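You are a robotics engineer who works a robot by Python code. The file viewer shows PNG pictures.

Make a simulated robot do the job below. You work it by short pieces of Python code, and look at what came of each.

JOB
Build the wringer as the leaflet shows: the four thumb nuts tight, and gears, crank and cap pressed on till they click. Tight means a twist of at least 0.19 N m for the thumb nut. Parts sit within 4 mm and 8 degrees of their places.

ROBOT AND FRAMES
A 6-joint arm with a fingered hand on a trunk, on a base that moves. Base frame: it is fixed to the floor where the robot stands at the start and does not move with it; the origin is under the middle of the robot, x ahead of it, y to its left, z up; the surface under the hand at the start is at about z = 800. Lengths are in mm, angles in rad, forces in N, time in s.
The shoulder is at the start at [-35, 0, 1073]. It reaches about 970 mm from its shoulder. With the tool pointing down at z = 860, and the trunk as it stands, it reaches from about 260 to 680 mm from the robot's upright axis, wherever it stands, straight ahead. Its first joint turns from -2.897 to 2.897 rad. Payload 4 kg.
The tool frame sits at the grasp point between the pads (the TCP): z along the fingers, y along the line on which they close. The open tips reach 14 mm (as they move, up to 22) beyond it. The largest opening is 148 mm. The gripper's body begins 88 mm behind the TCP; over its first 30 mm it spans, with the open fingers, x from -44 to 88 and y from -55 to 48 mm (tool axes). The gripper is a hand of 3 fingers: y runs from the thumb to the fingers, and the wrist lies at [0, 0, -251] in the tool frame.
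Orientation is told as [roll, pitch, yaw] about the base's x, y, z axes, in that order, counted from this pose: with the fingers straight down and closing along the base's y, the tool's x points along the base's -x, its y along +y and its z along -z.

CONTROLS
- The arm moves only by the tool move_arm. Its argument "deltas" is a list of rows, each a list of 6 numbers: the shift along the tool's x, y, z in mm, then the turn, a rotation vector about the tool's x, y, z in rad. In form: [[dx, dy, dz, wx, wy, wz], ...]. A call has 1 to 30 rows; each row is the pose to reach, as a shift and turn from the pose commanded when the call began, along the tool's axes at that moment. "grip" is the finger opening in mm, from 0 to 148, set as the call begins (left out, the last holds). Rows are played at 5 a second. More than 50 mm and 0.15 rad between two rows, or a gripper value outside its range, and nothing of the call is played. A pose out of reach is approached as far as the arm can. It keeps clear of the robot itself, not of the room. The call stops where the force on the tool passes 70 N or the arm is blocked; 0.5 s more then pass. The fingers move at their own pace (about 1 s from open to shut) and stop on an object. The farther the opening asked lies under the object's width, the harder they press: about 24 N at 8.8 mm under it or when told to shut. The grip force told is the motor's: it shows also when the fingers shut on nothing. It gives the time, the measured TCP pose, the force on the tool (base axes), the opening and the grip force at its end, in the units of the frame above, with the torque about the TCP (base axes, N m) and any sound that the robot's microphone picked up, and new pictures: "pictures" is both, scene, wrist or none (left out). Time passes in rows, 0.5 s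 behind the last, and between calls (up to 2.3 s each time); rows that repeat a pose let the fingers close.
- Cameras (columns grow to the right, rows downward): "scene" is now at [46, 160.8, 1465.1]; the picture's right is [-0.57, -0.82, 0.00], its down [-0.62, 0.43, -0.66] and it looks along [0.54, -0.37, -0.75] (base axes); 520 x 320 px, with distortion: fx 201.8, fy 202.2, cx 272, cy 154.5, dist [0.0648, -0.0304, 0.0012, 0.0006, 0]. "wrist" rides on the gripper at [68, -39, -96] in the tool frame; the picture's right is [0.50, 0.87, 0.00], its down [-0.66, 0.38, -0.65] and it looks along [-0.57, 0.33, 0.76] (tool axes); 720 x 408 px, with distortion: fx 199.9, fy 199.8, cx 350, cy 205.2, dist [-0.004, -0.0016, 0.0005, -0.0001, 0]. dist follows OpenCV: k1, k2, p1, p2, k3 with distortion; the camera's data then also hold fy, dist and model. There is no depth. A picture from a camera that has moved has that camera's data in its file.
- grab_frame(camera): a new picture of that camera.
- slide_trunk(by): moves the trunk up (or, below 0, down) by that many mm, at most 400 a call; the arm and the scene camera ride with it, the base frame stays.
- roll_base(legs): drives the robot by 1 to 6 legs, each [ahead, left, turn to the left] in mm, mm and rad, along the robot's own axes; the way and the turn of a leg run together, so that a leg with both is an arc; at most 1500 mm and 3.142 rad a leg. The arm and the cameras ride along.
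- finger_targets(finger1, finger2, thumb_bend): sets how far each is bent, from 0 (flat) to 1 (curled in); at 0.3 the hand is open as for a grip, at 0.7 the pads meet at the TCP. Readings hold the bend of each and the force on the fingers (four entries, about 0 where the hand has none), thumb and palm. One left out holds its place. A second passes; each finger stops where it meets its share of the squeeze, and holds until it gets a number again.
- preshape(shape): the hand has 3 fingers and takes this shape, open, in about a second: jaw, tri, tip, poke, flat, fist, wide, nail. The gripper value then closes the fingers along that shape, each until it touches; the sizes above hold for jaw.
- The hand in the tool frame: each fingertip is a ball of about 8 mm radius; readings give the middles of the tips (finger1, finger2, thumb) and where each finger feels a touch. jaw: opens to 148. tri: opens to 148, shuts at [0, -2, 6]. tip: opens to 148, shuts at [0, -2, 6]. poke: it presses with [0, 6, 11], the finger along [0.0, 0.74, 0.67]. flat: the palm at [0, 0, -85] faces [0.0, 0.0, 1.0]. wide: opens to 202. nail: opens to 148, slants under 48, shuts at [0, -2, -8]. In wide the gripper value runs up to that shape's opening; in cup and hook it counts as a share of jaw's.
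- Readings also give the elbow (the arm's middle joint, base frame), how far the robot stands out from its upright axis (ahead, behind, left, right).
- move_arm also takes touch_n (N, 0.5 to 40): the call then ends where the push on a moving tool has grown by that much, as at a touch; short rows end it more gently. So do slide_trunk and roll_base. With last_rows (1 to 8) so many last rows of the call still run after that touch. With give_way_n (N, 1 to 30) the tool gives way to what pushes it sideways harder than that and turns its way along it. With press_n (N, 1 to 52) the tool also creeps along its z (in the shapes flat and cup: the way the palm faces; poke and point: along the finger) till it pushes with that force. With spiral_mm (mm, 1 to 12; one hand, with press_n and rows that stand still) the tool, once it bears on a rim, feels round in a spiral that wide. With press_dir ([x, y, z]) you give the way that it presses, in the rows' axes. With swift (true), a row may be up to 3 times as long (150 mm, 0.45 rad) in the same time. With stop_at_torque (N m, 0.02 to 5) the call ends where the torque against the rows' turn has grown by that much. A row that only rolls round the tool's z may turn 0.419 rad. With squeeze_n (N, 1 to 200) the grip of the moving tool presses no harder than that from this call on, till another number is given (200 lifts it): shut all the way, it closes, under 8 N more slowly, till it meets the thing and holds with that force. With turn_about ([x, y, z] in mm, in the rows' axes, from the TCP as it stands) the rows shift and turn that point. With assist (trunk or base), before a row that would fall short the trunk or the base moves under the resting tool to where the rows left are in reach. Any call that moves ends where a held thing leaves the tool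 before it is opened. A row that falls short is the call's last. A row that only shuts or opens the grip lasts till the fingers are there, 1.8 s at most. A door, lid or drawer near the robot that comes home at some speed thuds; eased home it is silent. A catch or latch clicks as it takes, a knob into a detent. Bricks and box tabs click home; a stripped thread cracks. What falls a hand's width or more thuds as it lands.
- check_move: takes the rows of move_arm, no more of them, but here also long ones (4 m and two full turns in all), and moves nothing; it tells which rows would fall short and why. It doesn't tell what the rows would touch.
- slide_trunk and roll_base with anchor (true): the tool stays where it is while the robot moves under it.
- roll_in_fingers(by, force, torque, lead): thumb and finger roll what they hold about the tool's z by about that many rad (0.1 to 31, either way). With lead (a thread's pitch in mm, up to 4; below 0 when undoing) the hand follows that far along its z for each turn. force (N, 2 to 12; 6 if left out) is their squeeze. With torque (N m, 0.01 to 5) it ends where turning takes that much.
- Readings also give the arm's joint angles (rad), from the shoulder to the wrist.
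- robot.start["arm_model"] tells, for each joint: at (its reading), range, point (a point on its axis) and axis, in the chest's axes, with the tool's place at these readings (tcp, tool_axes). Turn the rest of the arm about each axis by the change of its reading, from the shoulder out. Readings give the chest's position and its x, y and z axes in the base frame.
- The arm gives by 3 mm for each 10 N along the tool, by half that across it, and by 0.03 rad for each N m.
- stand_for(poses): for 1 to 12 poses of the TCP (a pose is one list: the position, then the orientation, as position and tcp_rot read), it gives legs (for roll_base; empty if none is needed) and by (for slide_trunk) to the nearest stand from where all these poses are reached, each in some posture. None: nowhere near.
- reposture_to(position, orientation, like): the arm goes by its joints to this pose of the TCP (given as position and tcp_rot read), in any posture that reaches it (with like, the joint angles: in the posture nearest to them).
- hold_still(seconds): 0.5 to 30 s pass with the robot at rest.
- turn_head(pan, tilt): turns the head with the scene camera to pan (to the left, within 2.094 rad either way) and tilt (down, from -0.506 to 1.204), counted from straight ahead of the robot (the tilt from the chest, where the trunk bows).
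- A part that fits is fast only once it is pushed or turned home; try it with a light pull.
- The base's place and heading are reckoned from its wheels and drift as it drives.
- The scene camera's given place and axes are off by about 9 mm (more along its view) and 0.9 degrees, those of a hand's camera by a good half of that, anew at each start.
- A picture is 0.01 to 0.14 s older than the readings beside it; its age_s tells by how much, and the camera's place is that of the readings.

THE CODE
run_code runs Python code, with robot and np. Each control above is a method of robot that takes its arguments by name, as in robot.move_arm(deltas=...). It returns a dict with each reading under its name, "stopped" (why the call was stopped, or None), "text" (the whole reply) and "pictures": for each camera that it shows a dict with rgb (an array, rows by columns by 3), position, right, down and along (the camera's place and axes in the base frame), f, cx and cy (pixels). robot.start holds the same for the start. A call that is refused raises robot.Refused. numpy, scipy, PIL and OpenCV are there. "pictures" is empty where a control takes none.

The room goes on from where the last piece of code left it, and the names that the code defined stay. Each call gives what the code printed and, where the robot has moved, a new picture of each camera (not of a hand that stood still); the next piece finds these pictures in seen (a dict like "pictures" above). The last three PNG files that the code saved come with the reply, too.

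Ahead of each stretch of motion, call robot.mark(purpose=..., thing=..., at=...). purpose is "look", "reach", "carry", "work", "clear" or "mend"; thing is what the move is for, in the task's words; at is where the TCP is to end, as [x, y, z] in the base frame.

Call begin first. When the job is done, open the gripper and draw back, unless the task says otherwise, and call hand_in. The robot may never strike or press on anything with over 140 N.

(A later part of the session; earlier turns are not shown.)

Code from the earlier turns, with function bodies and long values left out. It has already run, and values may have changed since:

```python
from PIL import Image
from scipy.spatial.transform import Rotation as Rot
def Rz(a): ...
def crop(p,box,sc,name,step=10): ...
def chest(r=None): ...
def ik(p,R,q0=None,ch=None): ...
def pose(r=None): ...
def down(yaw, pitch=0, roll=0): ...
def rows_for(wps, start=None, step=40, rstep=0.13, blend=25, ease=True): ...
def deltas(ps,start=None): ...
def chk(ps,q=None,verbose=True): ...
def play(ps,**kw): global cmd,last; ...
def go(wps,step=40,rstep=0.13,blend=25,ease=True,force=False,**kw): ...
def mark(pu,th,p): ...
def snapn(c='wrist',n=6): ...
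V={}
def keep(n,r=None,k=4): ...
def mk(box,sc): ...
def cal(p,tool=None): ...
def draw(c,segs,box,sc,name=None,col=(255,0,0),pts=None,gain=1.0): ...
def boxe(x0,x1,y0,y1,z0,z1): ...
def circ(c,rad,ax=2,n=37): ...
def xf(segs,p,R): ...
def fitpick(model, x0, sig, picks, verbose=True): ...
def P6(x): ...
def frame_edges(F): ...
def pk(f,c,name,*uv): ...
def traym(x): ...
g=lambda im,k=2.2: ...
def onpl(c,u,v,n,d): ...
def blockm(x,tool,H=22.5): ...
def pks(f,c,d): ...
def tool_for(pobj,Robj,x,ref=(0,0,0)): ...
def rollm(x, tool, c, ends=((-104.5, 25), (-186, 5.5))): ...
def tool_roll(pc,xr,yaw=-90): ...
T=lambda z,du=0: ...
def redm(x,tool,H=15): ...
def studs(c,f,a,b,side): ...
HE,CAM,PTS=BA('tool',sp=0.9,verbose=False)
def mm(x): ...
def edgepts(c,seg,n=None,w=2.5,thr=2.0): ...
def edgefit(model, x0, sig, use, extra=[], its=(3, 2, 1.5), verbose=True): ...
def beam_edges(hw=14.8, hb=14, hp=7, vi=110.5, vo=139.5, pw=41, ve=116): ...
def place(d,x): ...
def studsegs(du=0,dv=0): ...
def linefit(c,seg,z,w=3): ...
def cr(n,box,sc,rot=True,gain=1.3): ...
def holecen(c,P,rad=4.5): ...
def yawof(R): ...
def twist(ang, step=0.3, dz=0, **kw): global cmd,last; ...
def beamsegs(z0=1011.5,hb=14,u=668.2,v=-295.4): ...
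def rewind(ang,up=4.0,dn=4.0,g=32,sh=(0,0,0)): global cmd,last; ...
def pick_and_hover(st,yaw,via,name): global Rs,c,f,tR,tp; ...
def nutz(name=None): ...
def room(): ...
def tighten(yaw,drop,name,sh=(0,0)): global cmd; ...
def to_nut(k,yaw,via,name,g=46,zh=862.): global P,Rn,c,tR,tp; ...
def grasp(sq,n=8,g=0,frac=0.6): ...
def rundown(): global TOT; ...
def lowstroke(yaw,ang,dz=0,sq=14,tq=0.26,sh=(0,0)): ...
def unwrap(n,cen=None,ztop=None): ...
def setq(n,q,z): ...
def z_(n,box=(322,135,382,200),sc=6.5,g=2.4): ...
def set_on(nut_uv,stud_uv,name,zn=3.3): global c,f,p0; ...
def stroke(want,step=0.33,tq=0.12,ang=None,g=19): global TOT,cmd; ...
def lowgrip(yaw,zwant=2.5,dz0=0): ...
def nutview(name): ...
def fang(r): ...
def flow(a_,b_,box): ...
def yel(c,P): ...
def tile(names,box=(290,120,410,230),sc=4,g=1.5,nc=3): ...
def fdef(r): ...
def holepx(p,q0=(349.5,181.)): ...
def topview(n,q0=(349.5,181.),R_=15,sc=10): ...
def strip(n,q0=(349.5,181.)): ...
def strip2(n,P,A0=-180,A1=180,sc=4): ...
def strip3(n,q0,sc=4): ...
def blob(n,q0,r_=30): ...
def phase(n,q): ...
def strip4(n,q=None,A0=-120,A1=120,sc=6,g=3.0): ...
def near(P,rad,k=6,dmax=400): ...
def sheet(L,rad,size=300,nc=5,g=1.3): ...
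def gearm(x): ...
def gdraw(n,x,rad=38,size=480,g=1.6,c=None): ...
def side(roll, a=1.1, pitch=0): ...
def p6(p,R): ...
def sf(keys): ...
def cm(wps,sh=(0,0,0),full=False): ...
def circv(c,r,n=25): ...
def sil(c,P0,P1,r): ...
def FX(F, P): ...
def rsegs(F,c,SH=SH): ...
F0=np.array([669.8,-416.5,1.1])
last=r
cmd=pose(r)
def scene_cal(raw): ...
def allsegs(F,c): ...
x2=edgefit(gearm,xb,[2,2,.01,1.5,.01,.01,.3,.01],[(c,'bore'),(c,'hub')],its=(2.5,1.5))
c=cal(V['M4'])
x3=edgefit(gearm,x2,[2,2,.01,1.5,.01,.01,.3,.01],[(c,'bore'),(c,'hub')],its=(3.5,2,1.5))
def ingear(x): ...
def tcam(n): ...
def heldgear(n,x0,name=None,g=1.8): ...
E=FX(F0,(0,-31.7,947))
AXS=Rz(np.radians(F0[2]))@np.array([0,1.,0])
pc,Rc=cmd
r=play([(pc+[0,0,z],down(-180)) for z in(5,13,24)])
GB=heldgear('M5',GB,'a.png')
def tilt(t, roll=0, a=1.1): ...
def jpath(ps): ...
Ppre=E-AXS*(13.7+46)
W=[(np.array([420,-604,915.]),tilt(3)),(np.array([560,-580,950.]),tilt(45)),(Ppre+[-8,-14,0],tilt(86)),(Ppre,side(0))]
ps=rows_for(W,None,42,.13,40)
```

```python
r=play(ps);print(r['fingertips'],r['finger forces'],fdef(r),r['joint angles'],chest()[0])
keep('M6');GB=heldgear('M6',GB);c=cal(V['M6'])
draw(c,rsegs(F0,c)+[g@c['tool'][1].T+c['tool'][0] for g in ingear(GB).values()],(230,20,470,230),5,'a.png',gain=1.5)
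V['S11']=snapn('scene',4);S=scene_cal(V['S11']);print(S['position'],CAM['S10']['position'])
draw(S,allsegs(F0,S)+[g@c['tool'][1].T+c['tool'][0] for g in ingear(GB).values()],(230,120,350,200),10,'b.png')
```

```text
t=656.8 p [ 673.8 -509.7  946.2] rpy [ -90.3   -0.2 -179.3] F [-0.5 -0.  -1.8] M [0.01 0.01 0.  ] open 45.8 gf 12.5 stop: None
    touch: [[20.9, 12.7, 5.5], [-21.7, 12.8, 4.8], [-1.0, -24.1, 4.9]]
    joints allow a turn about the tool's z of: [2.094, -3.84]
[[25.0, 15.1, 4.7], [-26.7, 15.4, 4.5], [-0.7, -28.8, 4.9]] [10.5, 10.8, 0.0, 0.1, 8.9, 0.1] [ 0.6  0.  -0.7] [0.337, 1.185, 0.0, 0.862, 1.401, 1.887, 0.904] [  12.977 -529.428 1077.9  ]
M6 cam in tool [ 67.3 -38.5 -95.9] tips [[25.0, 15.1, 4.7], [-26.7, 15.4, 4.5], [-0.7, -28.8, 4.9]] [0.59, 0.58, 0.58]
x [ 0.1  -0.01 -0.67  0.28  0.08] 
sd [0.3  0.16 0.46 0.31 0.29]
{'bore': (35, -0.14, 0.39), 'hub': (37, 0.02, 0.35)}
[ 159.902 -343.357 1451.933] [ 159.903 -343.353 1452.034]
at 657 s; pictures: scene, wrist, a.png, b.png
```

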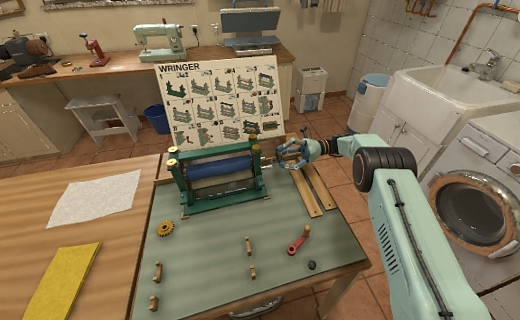

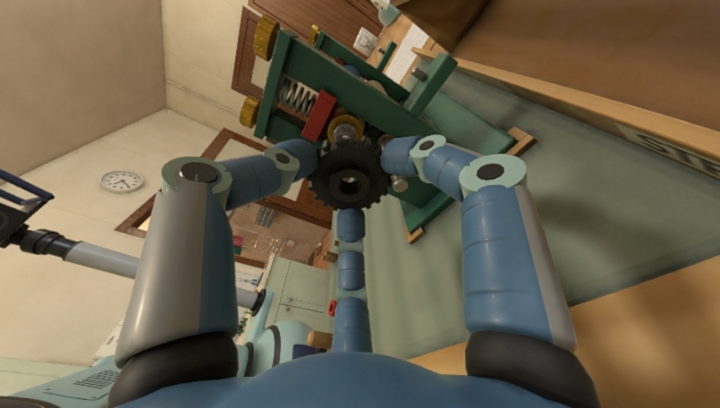

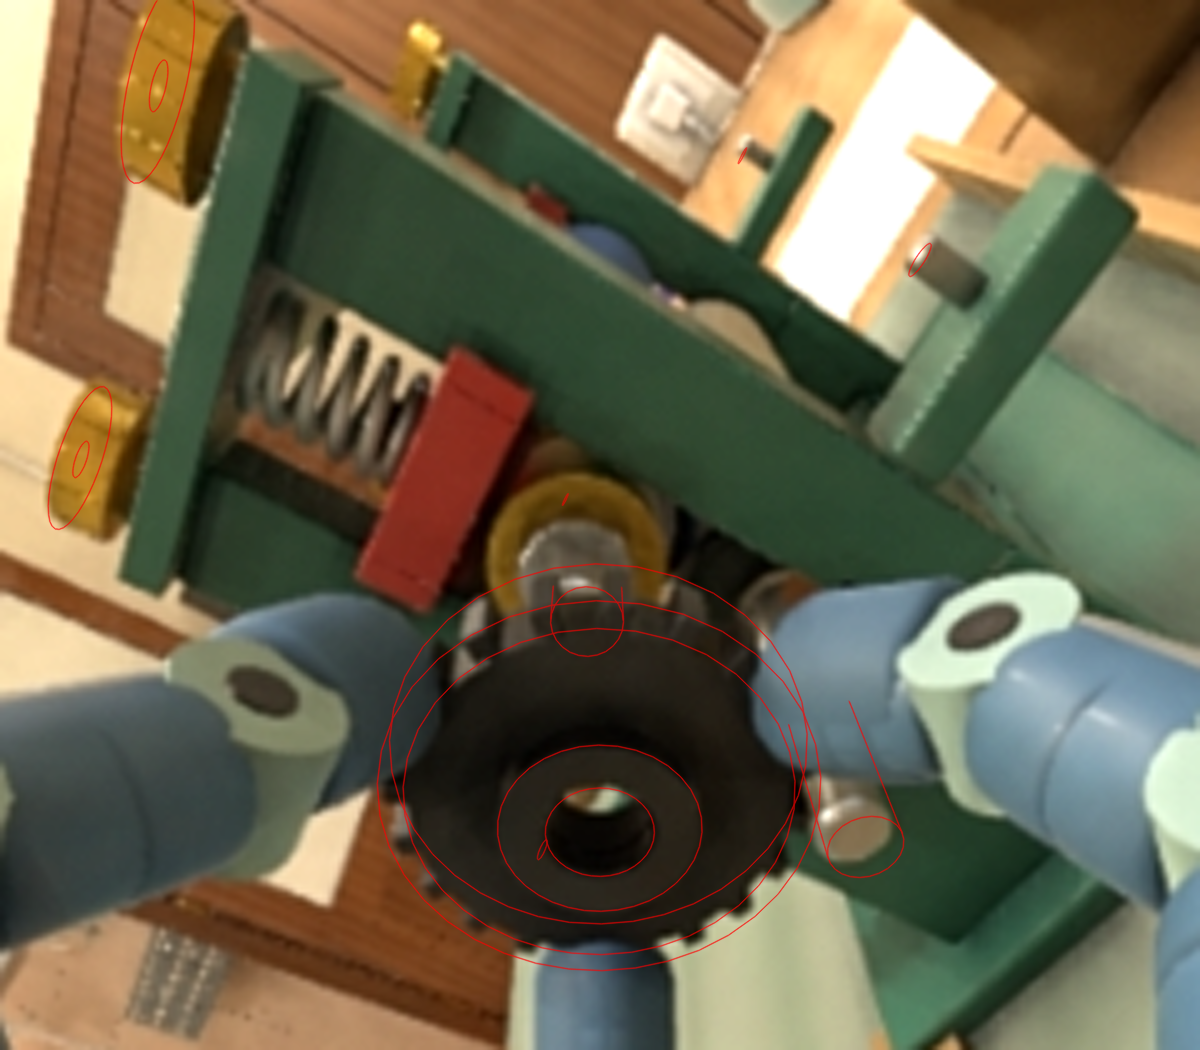

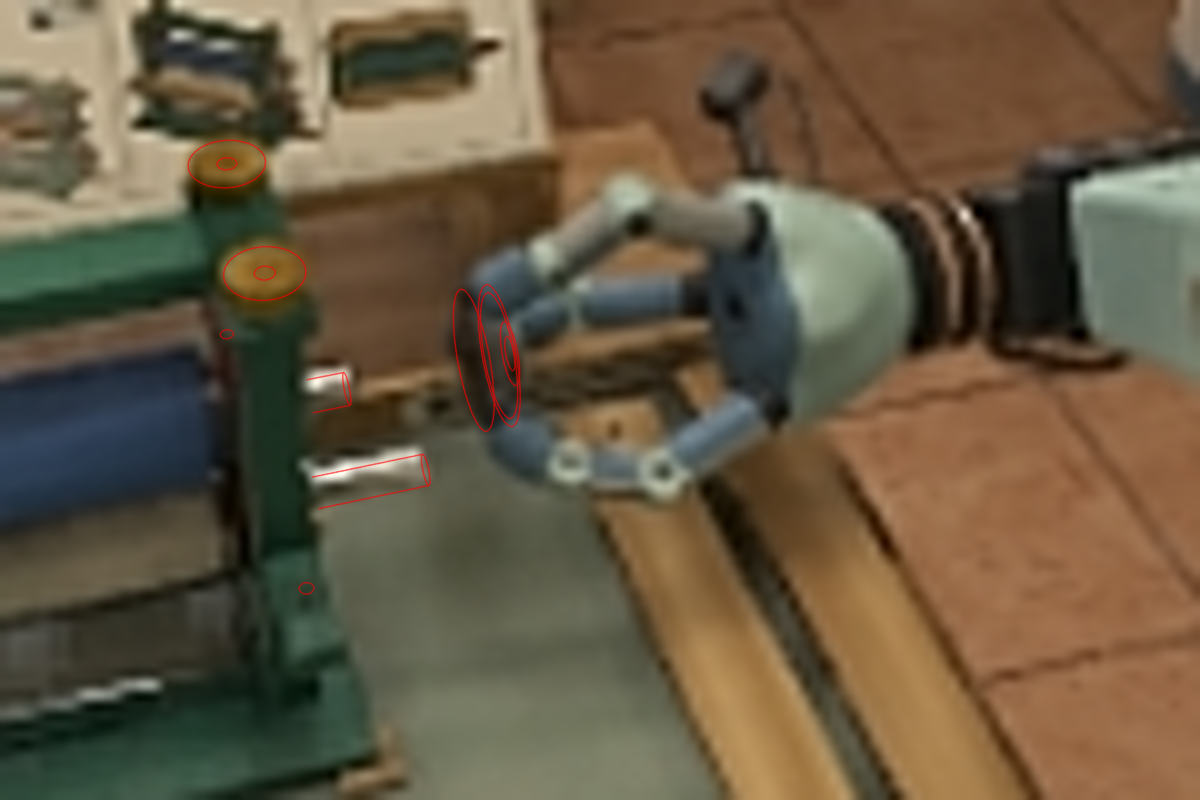

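```python
V['M6']['rgb']=snapn('wrist',12)['rgb']
def cg(n,box,sc,name,g=1.8,step=5):
    p=dict(V[n]);p['rgb']=np.clip(p['rgb']*g,0,255).astype(np.uint8);return crop(p,box,sc,name,step)
cg('M6',(315,100,385,160),16,'a.png',2.0);cg('M6',(380,160,450,240),14,'b.png',1.4)
c=cal(V['M6'])
def cheek(F):
    e=[]
    for su in(-1,1): e+=boxe(su*18,su*40,-9,9,823,1012.5)
    e+=boxe(-41.4,41.4,-15.5,15.5,1013,1020.5)+boxe(-68.5,68.5,-23.7,100,812.3,823)
    return [FX(F,s) for s in e]
draw(c,cheek(F0),(230,0,550,260),4,'c.png',gain=1.5)
```

```text
at 657 s; pictures: a.png, b.png, c.png
```

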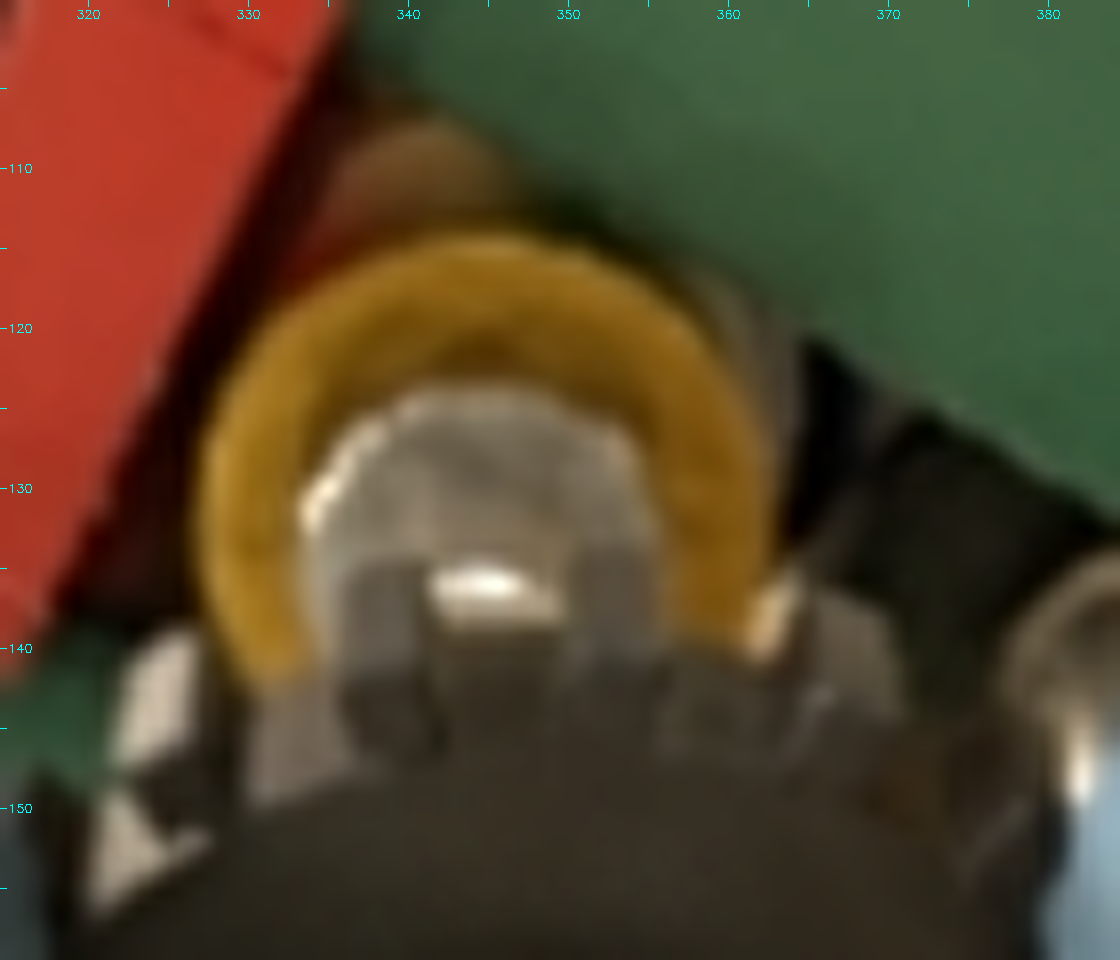

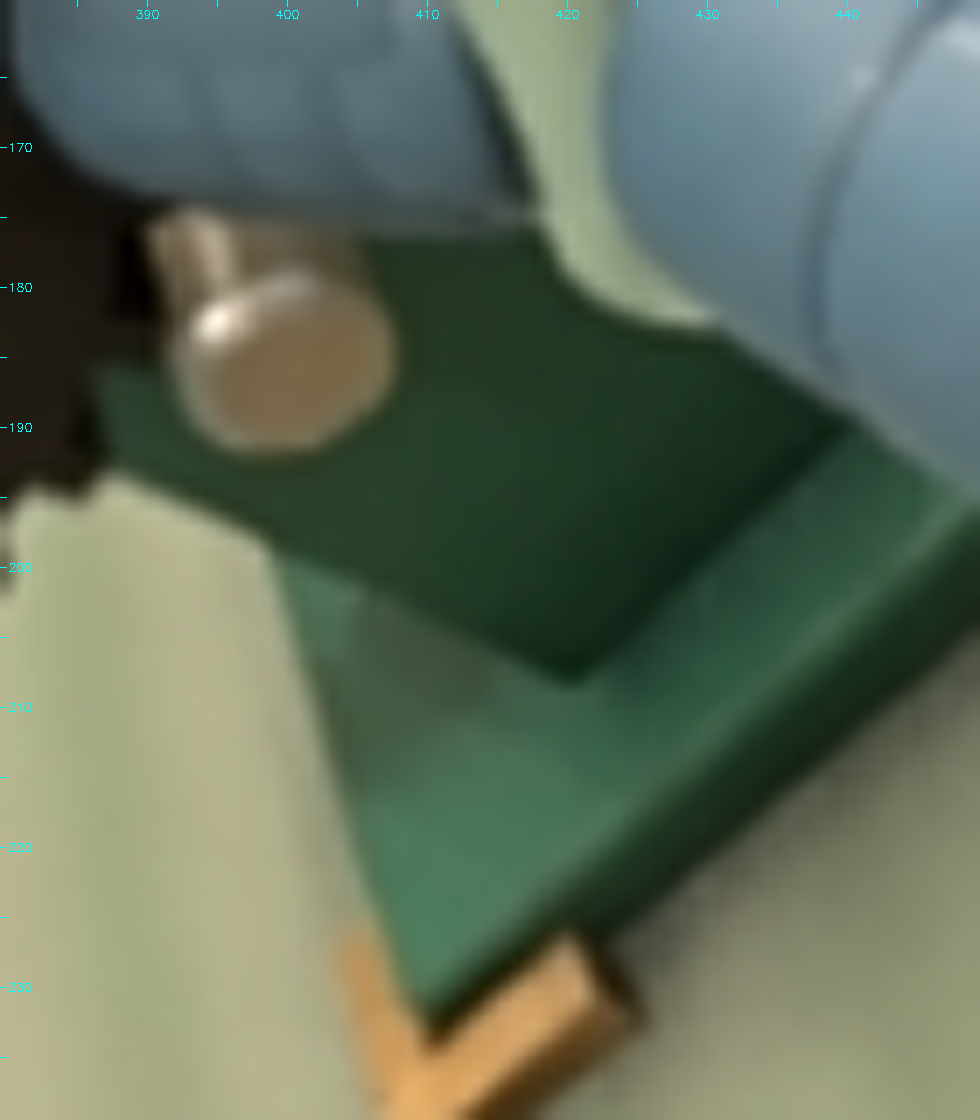

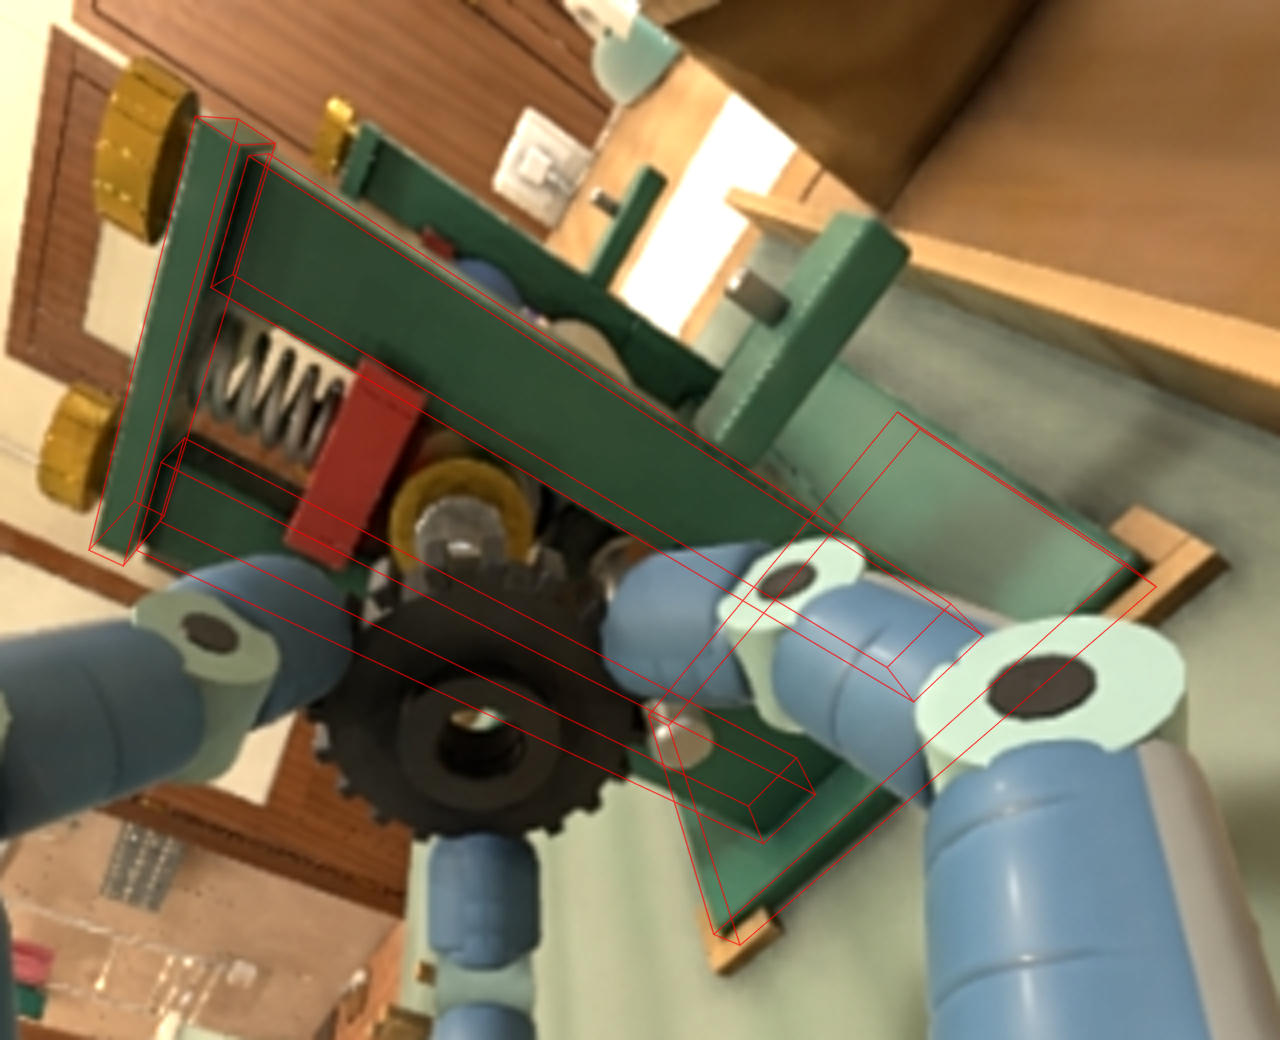

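```python
DN=['out','slot','ty','zb','bx','by','pz0','pz1','py','zu','xu','rb','yb','rc','yc','zl','xl','yl','rs']
D0=dict(out=40,slot=18,ty=9,zb=823,bx=68.5,by=23.7,pz0=1013,pz1=1020.5,py=15.5,zu=947,xu=0,rb=14,yb=-12,rc=9.5,yc=-17.5,zl=896.5,xl=0,yl=-61.1,rs=6)
DS=dict(out=1,slot=1,ty=.7,zb=1,bx=1,by=1,pz0=1,pz1=1,py=1,zu=1.5,xu=1.5,rb=2,yb=3,rc=1.5,yc=.7,zl=1,xl=.5,yl=.7,rs=.2)
def arcv(c,r,a0,a1,n=15):
    A=np.radians(np.linspace(a0,a1,n));return np.c_[c[0]+r*np.cos(A),np.full(n,c[1]),c[2]+r*np.sin(A)]
def PW(x,P):  # local -> T with pose x=(u,v,dz,rx,ry,rz), turning about the point (0,0,920)
    R_=Rot.from_euler('xyz',x[3:6],degrees=True).as_matrix();return (np.array(P,float)-[0,0,920])@R_.T+[x[0],x[1],920+x[2]]
def cheekm(x):
    d=dict(zip(DN,x[6:]));o,s,t=d['out'],d['slot'],d['ty'];L=lambda a,b:np.array([a,b],float)
    m={'bb':L((o,-t,925),(o,-t,1005)),'bf':L((o,t,960),(o,t,1005)),'bs1':L((s,-t,984),(s,-t,1000)),'bs2':L((s,-t,905),(s,-t,935)),
       'ff1':L((-o,-t,988),(-o,-t,1008)),'ff2':L((-o,-t,845),(-o,-t,865)),'cb':L((-38,-t,d['zb']),(-15,-t,d['zb'])),
       'pf':L((-d['bx'],-20,d['zb']),(-d['bx'],25,d['zb'])),'pr':L((-62,-d['by'],d['zb']),(-15,-d['by'],d['zb'])),'pb':L((d['bx'],-15,d['zb']),(d['bx'],60,d['zb'])),
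       'top':L((-15,-d['py'],d['pz1']),(10,-d['py'],d['pz1'])),'top2':L((-25,-d['py'],d['pz0']),(38,-d['py'],d['pz0'])),
       'bush':arcv((d['xu'],d['yb'],d['zu']),d['rb'],-60,130),'col':arcv((d['xu'],d['yc'],d['zu']),d['rc'],-60,120),'lend':circv((d['xl'],d['yl'],d['zl']),d['rs'],17),
       'lb':L((o,250+t,930),(o,250+t,1005))}
    return {k:PW(x,v) for k,v in m.items()}
c=cal(V['M6'])
x0=np.r_[F0[0]+1.5,F0[1]+0.5,1.5,0,0,F0[2],[D0[k] for k in DN]];sg=np.r_[4,4,4,.7,.7,1,[DS[k] for k in DN]]
x=edgefit(cheekm,x0,sg,[(c,k) for k in cheekm(x0)],its=(3,2,1.5,1.5));XM6=x
print(dict(zip(DN,x[6:].round(1))))
draw(c,list(cheekm(x).values()),(230,0,550,260),4,'a.png',gain=1.5)
d=dict(zip(DN,x[6:]));tp,tR=c['tool']
for nm,P in (('upper end',(d['xu'],-31.7,d['zu'])),('upper collar',(d['xu'],d['yc'],d['zu'])),('lower end',(d['xl'],d['yl'],d['zl']))):
    Pw=PW(x,P);print(nm,Pw.round(1),'tool',(tR.T@(Pw-tp)).round(1))
print('axis in tool',tR.T@(PW(x,(0,1,920))-PW(x,(0,0,920))))
```

```text
x [ 670.66 -413.68    0.77   -0.34   -0.06    1.02   39.95   16.42   10.    822.5    68.04   26.99 1012.39 1020.22   15.33  948.13   -1.36   16.37  -12.86   10.31  -17.53
  897.82   -0.45  -61.24    6.14] 
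sd [0.41 1.2  0.66 0.34 0.1  0.05 0.29 0.19 0.51 0.99 0.43 0.64 0.72 0.75 1.01 0.71 0.44 0.23 1.31 0.27 0.68 1.01 0.39 0.66 0.12]
{'bb': (37, -0.03, 0.22), 'bf': (22, 0.24, 0.45), 'bs1': (8, 0.11, 0.09), 'bs2': (11, -0.12, 0.36), 'ff1': (4, 0.02, 0.25), 'ff2': (5, 0.23, 0.21), 'cb': (7, 0.01, 0.14), 'pf': (9, -0.05, 0.1), 'pr': (15, 0.03, 0.18), 'pb': (17, -0.0, 0.24), 'top': (12, 0.02, 0.45), 'top2': (34, 0.0, 0.16), 'bush': (15, 0.02, 0.22), 'col': (15, 0.01, 0.21), 'lend': (17, 0.05, 0.17), 'lb': (17, -0.06, 0.13)}
{'out': np.float64(40.0), 'slot': np.float64(16.4), 'ty': np.float64(10.0), 'zb': np.float64(822.5), 'bx': np.float64(68.0), 'by': np.float64(27.0), 'pz0': np.float64(1012.4), 'pz1': np.float64(1020.2), 'py': np.float64(15.3), 'zu': np.float64(948.1), 'xu': np.float64(-1.4), 'rb': np.float64(16.4), 'yb': np.float64(-12.9), 'rc': np.float64(10.3), 'yc': np.float64(-17.5), 'zl': np.float64(897.8), 'xl': np.float64(-0.4), 'yl': np.float64(-61.2), 'rs': np.float64(6.1)}
upper end [ 669.8 -445.2  949.1] tool [-3.2 -2.5 64.5]
upper collar [ 669.6 -431.1  949. ] tool [-3.3 -2.4 78.7]
lower end [ 671.3 -475.1  899. ] tool [-1.9 47.4 34.4]
axis in tool [-0.006  0.011  1.   ]
at 657 s; pictures: a.png
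```

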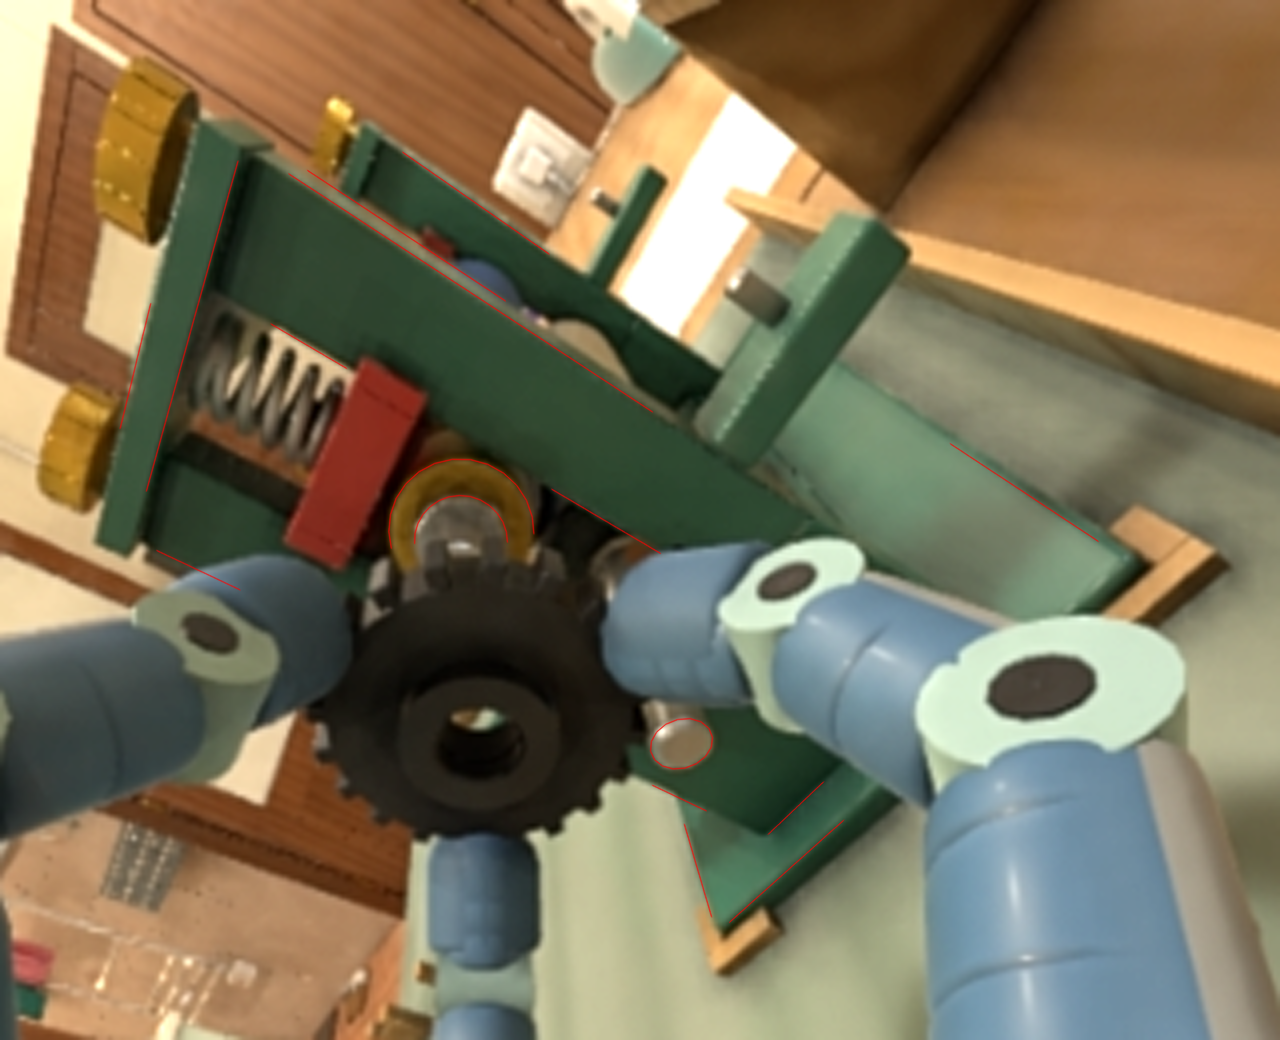

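```python
def tmove(d,w=(0,0,0),frm=None):
    p,R=frm or cmd;return (p+R@np.array(d,float),R@Rot.from_rotvec(w).as_matrix())
def refit(n,xprev,keys=None,name=None,box=(200,0,560,280),its=(3,2,1.5)):
    c=cal(V[n]);sg=np.r_[3,3,3,.3,.3,.4,np.full(len(DN),1e-3)]
    x=edgefit(cheekm,xprev,sg,[(c,k) for k in (keys or cheekm(xprev))],its=its,verbose=False)
    if name: draw(c,list(cheekm(x).values()),box,4,name,gain=1.5)
    d=dict(zip(DN,x[6:]));tp,tR=c['tool'];o={}
    for nm,P in (('U',(d['xu'],-31.7,d['zu'])),('L',(d['xl'],d['yl'],d['zl']))):
        Pw=PW(x,P);o[nm]=tR.T@(Pw-tp);print(nm,Pw.round(1),'tool',o[nm].round(1))
    o['ax']=tR.T@(PW(x,(0,1,920))-PW(x,(0,0,920)));print('pose',x[:6].round(2),'axis in tool',o['ax'].round(3));return x,o
tgt=tmove((-3.2,-2.6,47),(-0.008,-0.004,0))
r=go([tgt],step=20);print(r['fingertips'],fdef(r))
keep('M7',k=8);GB=heldgear('M7',GB)
x,o=refit('M7',XM6,['bb','bs1','ff1','pb','pr','pf','top','top2','cb'],'a.png')
```

```text
rows 4 ik err 0.0 margins [2.54 0.89 0.86 1.46 0.13 2.12] qend [0.27 1.11 0.   1.01 1.4  1.82 0.83]
t=658.0 p [ 669.9 -463.6  949.9] rpy [ -89.7   -0.3 -178.9] F [ 1.4 -1.  -1.2] M [ 0.01 -0.   -0.02] open 45.8 gf 11.8 stop: None
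    touch: [[20.8, 12.0, 4.6], [-20.7, 12.7, 4.6], [-0.4, -23.7, 5.0]]
    joints allow a turn about the tool's z of: [2.094, -3.84]
[[25.0, 15.1, 4.7], [-26.7, 15.4, 4.5], [-0.7, -28.8, 4.9]] [ 0.6  0.  -0.7]
M7 cam in tool [ 66.8 -37.6 -96. ] tips [[25.0, 15.1, 4.7], [-26.7, 15.4, 4.5], [-0.7, -28.8, 4.9]] [0.59, 0.58, 0.57]
x [-0.11  0.11 -0.46  0.29  0.17] 
sd [0.26 0.15 0.41 0.29 0.3 ]
{'bore': (37, -0.05, 0.35), 'hub': (36, 0.02, 0.21)}
U [ 668.8 -445.2  950.1] tool [-0.7 -0.3 18.4]
L [ 670.2 -475.5  900.2] tool [  0.4  49.7 -11.6]
pose [ 669.79 -413.93    1.49   -0.85   -0.1     0.79] axis in tool [0.006 0.01  1.   ]
at 658 s; pictures: scene, wrist, a.png
```

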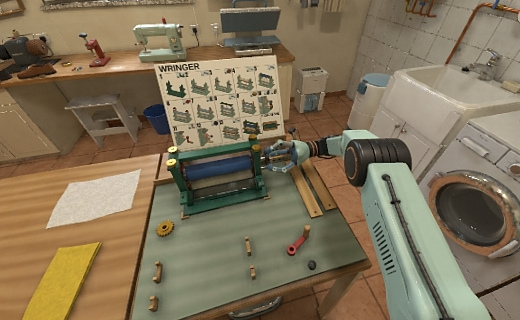

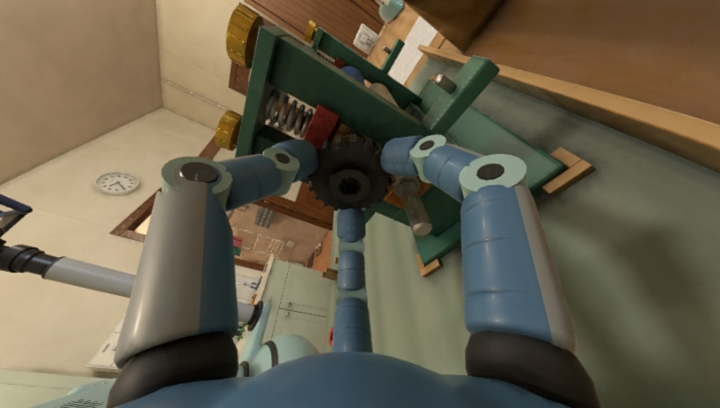

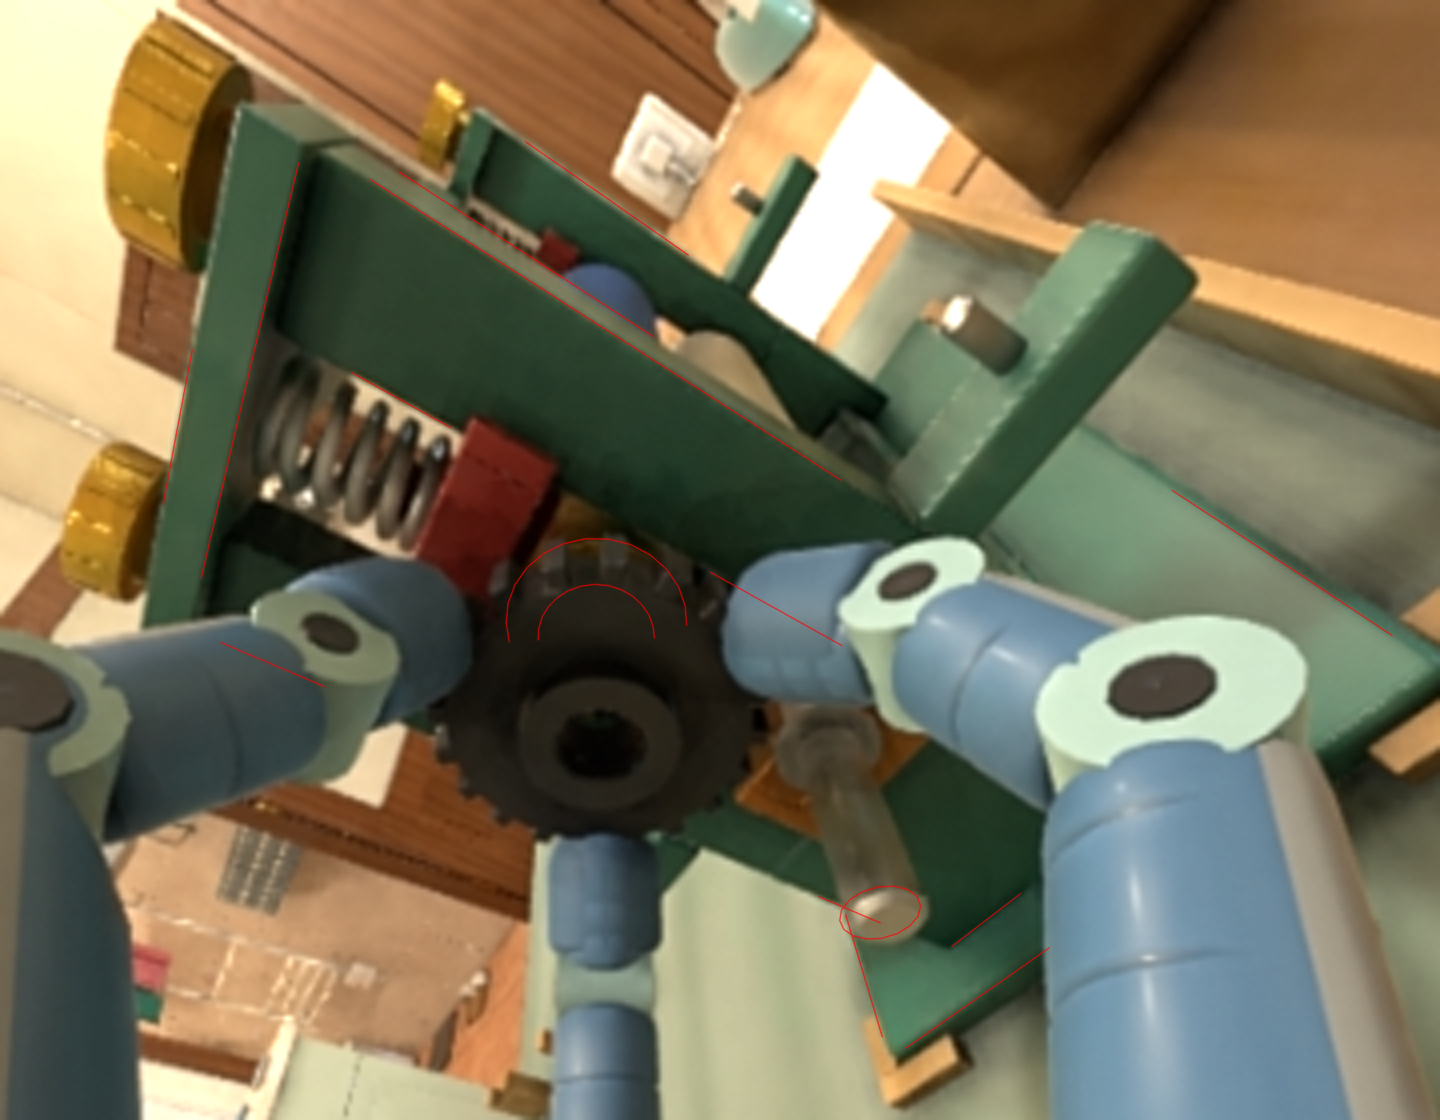

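```python
def joint(views,poses,dims,sgd=None,verbose=True):
    # views: list of (name,keys); separate pose for each view, shared sizes
    n=len(views);cs_=[cal(V[v]) for v,_ in views]
    def model(x):
        o={}
        for i in range(n):
            for k,g in cheekm(np.r_[x[6*i:6*i+6],x[6*n:]]).items(): o['%d%s'%(i,k)]=g
        return o
    x0=np.r_[np.concatenate(poses),dims];sg=np.r_[np.tile([3,3,3,.5,.5,.5],n),[(sgd or DS)[k] for k in DN]]
    x=edgefit(model,x0,sg,[(cs_[i],'%d%s'%(i,k)) for i,(v,ks) in enumerate(views) for k in ks],its=(3,2,1.5,1.5),verbose=verbose)
    return [np.r_[x[6*i:6*i+6],x[6*n:]] for i in range(n)]
def report(n,x):
    c=cal(V[n]);d=dict(zip(DN,x[6:]));tp,tR=c['tool'];o={}
    for nm,P in (('U',(d['xu'],-31.7,d['zu'])),('L',(d['xl'],d['yl'],d['zl']))):
        Pw=PW(x,P);o[nm]=tR.T@(Pw-tp);print(n,nm,Pw.round(1),'tool',o[nm].round(1))
    o['ax']=tR.T@(PW(x,(0,1,920))-PW(x,(0,0,920)));print('   pose',x[:6].round(2),'axis in tool',o['ax'].round(3));return o
X6,X7=joint([('M6',list(cheekm(XM6))),('M7',['bb','bf','bs1','pb','pr','pf','top','top2','cb','lend','lb'])],[XM6[:6],x[:6]],XM6[6:])
report('M6',X6);o=report('M7',X7);print({k:float(v) for k,v in zip(DN,X7[6:].round(1))})
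draw(cal(V['M7']),list(cheekm(X7).values()),(200,0,560,280),4,'a.png',gain=1.5);
```

```text
x [ 670.6  -413.76    0.77   -0.43   -0.07    1.02  669.81 -414.64    1.29   -0.37   -0.09    1.09   40.01   16.54    9.92  822.39   68.13   26.47 1012.43 1020.11   15.2
  948.08   -1.33   16.39  -12.84   10.35  -17.53  898.     -0.22  -61.68    6.2 ] 
sd [0.32 0.9  0.52 0.24 0.07 0.04 0.31 0.69 0.55 0.22 0.06 0.04 0.22 0.15 0.26 0.76 0.34 0.34 0.59 0.62 0.99 0.54 0.39 0.24 1.3  0.26 0.68 0.65 0.32 0.6  0.09]
{'0bb': (37, -0.02, 0.21), '0bf': (22, 0.28, 0.45), '0bs1': (8, 0.02, 0.09), '0bs2': (11, -0.17, 0.36), '0ff1': (4, -0.06, 0.08), '0ff2': (6, 0.32, 0.17), '0cb': (7, -0.13, 0.14), '0pf': (9, -0.05, 0.11), '0pr': (15, 0.16, 0.18), '0pb': (17, -0.06, 0.25), '0top': (12, -0.15, 0.44), '0top2': (34, 0.03, 0.16), '0bush': (15, 0.02, 0.22), '0col': (15, 0.0, 0.21), '0lend': (17, -0.03, 0.18), '0lb': (17, -0.03, 0.13), '1bb': (40, 0.05, 0.14), '1bf': (18, -0.11, 0.18), '1bs1': (11, 0.09, 0.08), '1pb': (26, 0.02, 0.27), '1pr': (16, -0.11, 0.38), '1pf': (12, -0.13, 0.18), '1top': (15, 0.04, 0.38), '1top2': (40, -0.02, 0.15), '1cb': (8, 0.21, 0.11), '1lend': (16, 0.07, 0.28), '1lb': (19, -0.01, 0.22)}
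M6 U [ 669.8 -445.3  949.1] tool [-3.3 -2.5 64.5]
M6 L [ 671.5 -475.6  899.2] tool [-1.7 47.2 33.9]
   pose [ 670.6  -413.76    0.77   -0.43   -0.07    1.02] axis in tool [-0.006  0.013  1.   ]
M7 U [ 669.  -446.2  949.6] tool [-0.5  0.2 17.5]
M7 L [ 670.8 -476.5  899.7] tool [  0.9  50.3 -12.6]
   pose [ 669.81 -414.64    1.29   -0.37   -0.09    1.09] axis in tool [0.001 0.002 1.   ]
{'out': 40.0, 'slot': 16.5, 'ty': 9.9, 'zb': 822.4, 'bx': 68.1, 'by': 26.5, 'pz0': 1012.4, 'pz1': 1020.1, 'py': 15.2, 'zu': 948.1, 'xu': -1.3, 'rb': 16.4, 'yb': -12.8, 'rc': 10.3, 'yc': -17.5, 'zl': 898.0, 'xl': -0.2, 'yl': -61.7, 'rs': 6.2}
at 658 s; pictures: a.png
```

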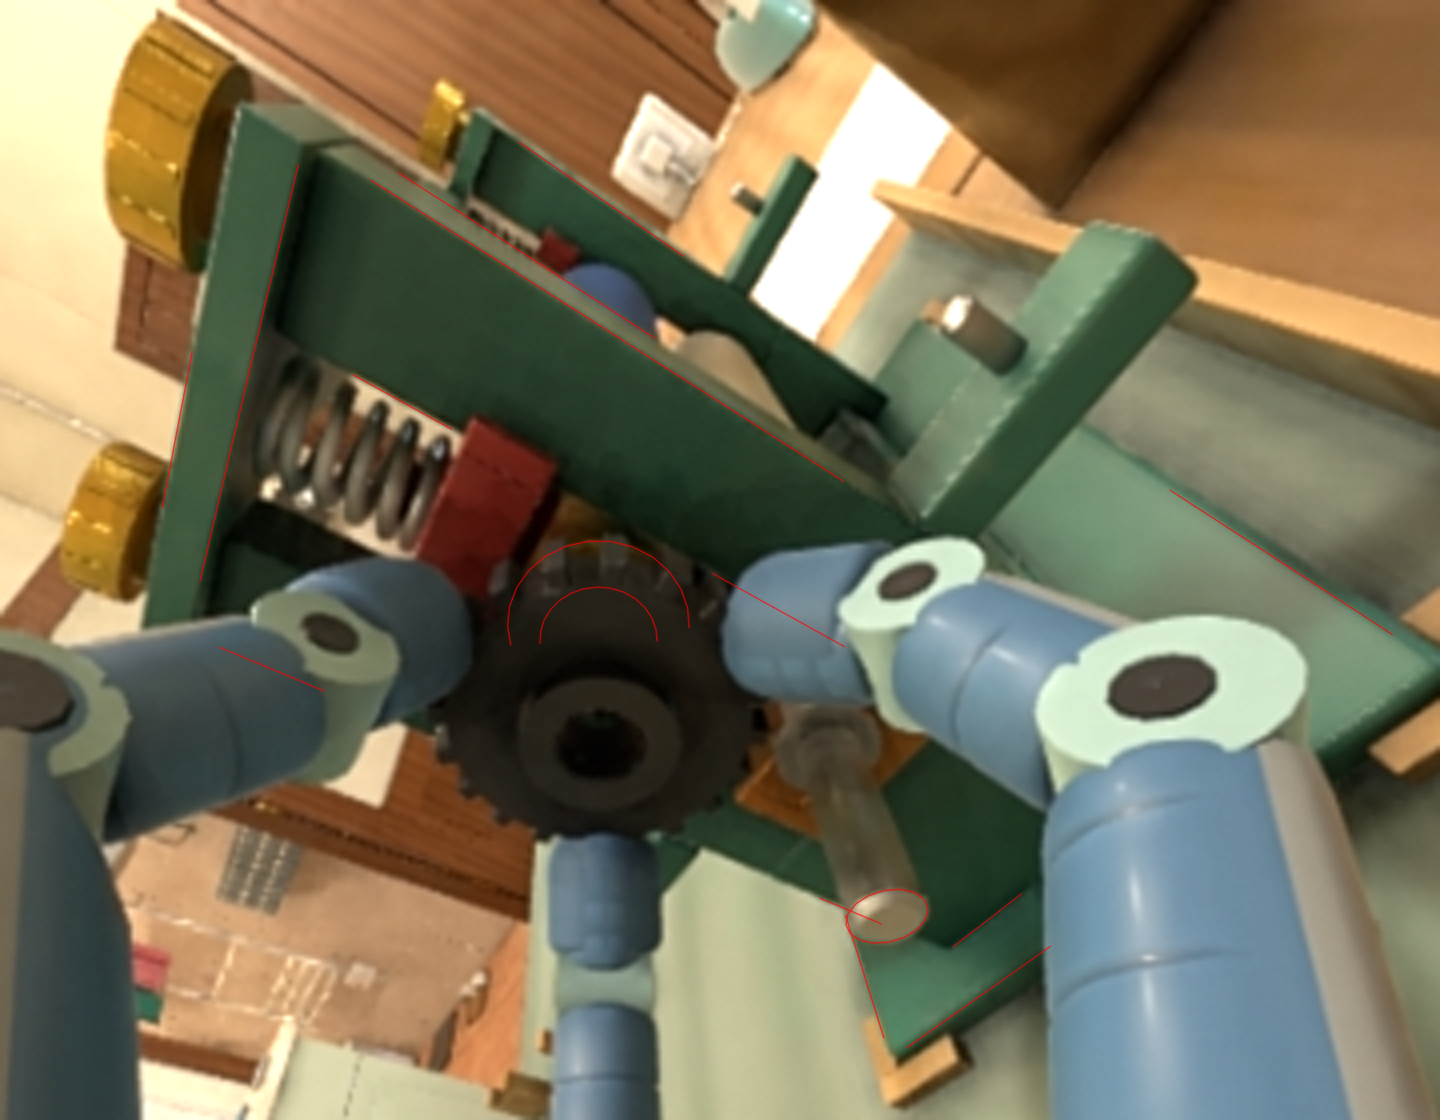

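```python
mark('work','black gear',cmd[0]+AXS*18)
P0=pose();c0=cmd
r=play([tmove((0,0,z),frm=c0) for z in np.arange(2.5,21,2.5)],touch_n=4)
print('advance',(P0[1].T@(pose()[0]-P0[0])).round(1),r['fingertips'],r['finger forces'])
keep('M8',k=6);g=heldgear('M8',GB)
x,o=refit('M8',X7,['bb','bf','bs1','pb','pr','pf','top','top2','cb','lend','lb'],'a.png')
```

```text
t=659.1 p [ 669.6 -462.2  949.7] rpy [ -89.7   -0.3 -178.9] F [ 0.7 -2.5 -1.4] M [ 0.03  0.   -0.03] open 46.2 gf 12.1 stop: stopped in row 3: the force on the tool changed by as much as was asked; the commanded pose now lies on the row's line, as far along as the tool got
    touch: [[21.1, 10.8, 5.3], [-20.0, 13.0, 5.2], [-1.3, -23.6, 5.5]]
    joints allow a turn about the tool's z of: [2.094, -3.84]
    stopped in row 3: the force on the tool changed by as much as was asked; the commanded pose now lies on the row's line, as far along as the tool got
advance [-0.3  0.2  1.5] [[25.0, 15.1, 4.7], [-24.5, 14.9, 3.8], [-0.7, -28.8, 4.9]] [11.0, 10.8, 0.0, 0.0, 9.9, 0.0]
M8 cam in tool [ 67.  -39.  -96.1] tips [[25.0, 15.1, 4.7], [-24.5, 14.9, 3.8], [-0.7, -28.8, 4.9]] [0.59, 0.59, 0.57]
x [ 0.05  0.03 -0.44  0.34  0.12] 
sd [0.26 0.15 0.42 0.29 0.29]
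{'bore': (37, -0.03, 0.39), 'hub': (37, -0.02, 0.28)}
U [ 668.7 -445.4  949.8] tool [-0.6 -0.2 16.8]
L [ 670.5 -475.7  900. ] tool [  0.9  49.8 -13.3]
pose [ 669.53 -413.88    1.42   -0.49   -0.12    1.07] axis in tool [0.001 0.004 1.   ]
at 659 s; pictures: scene, wrist, a.png
```

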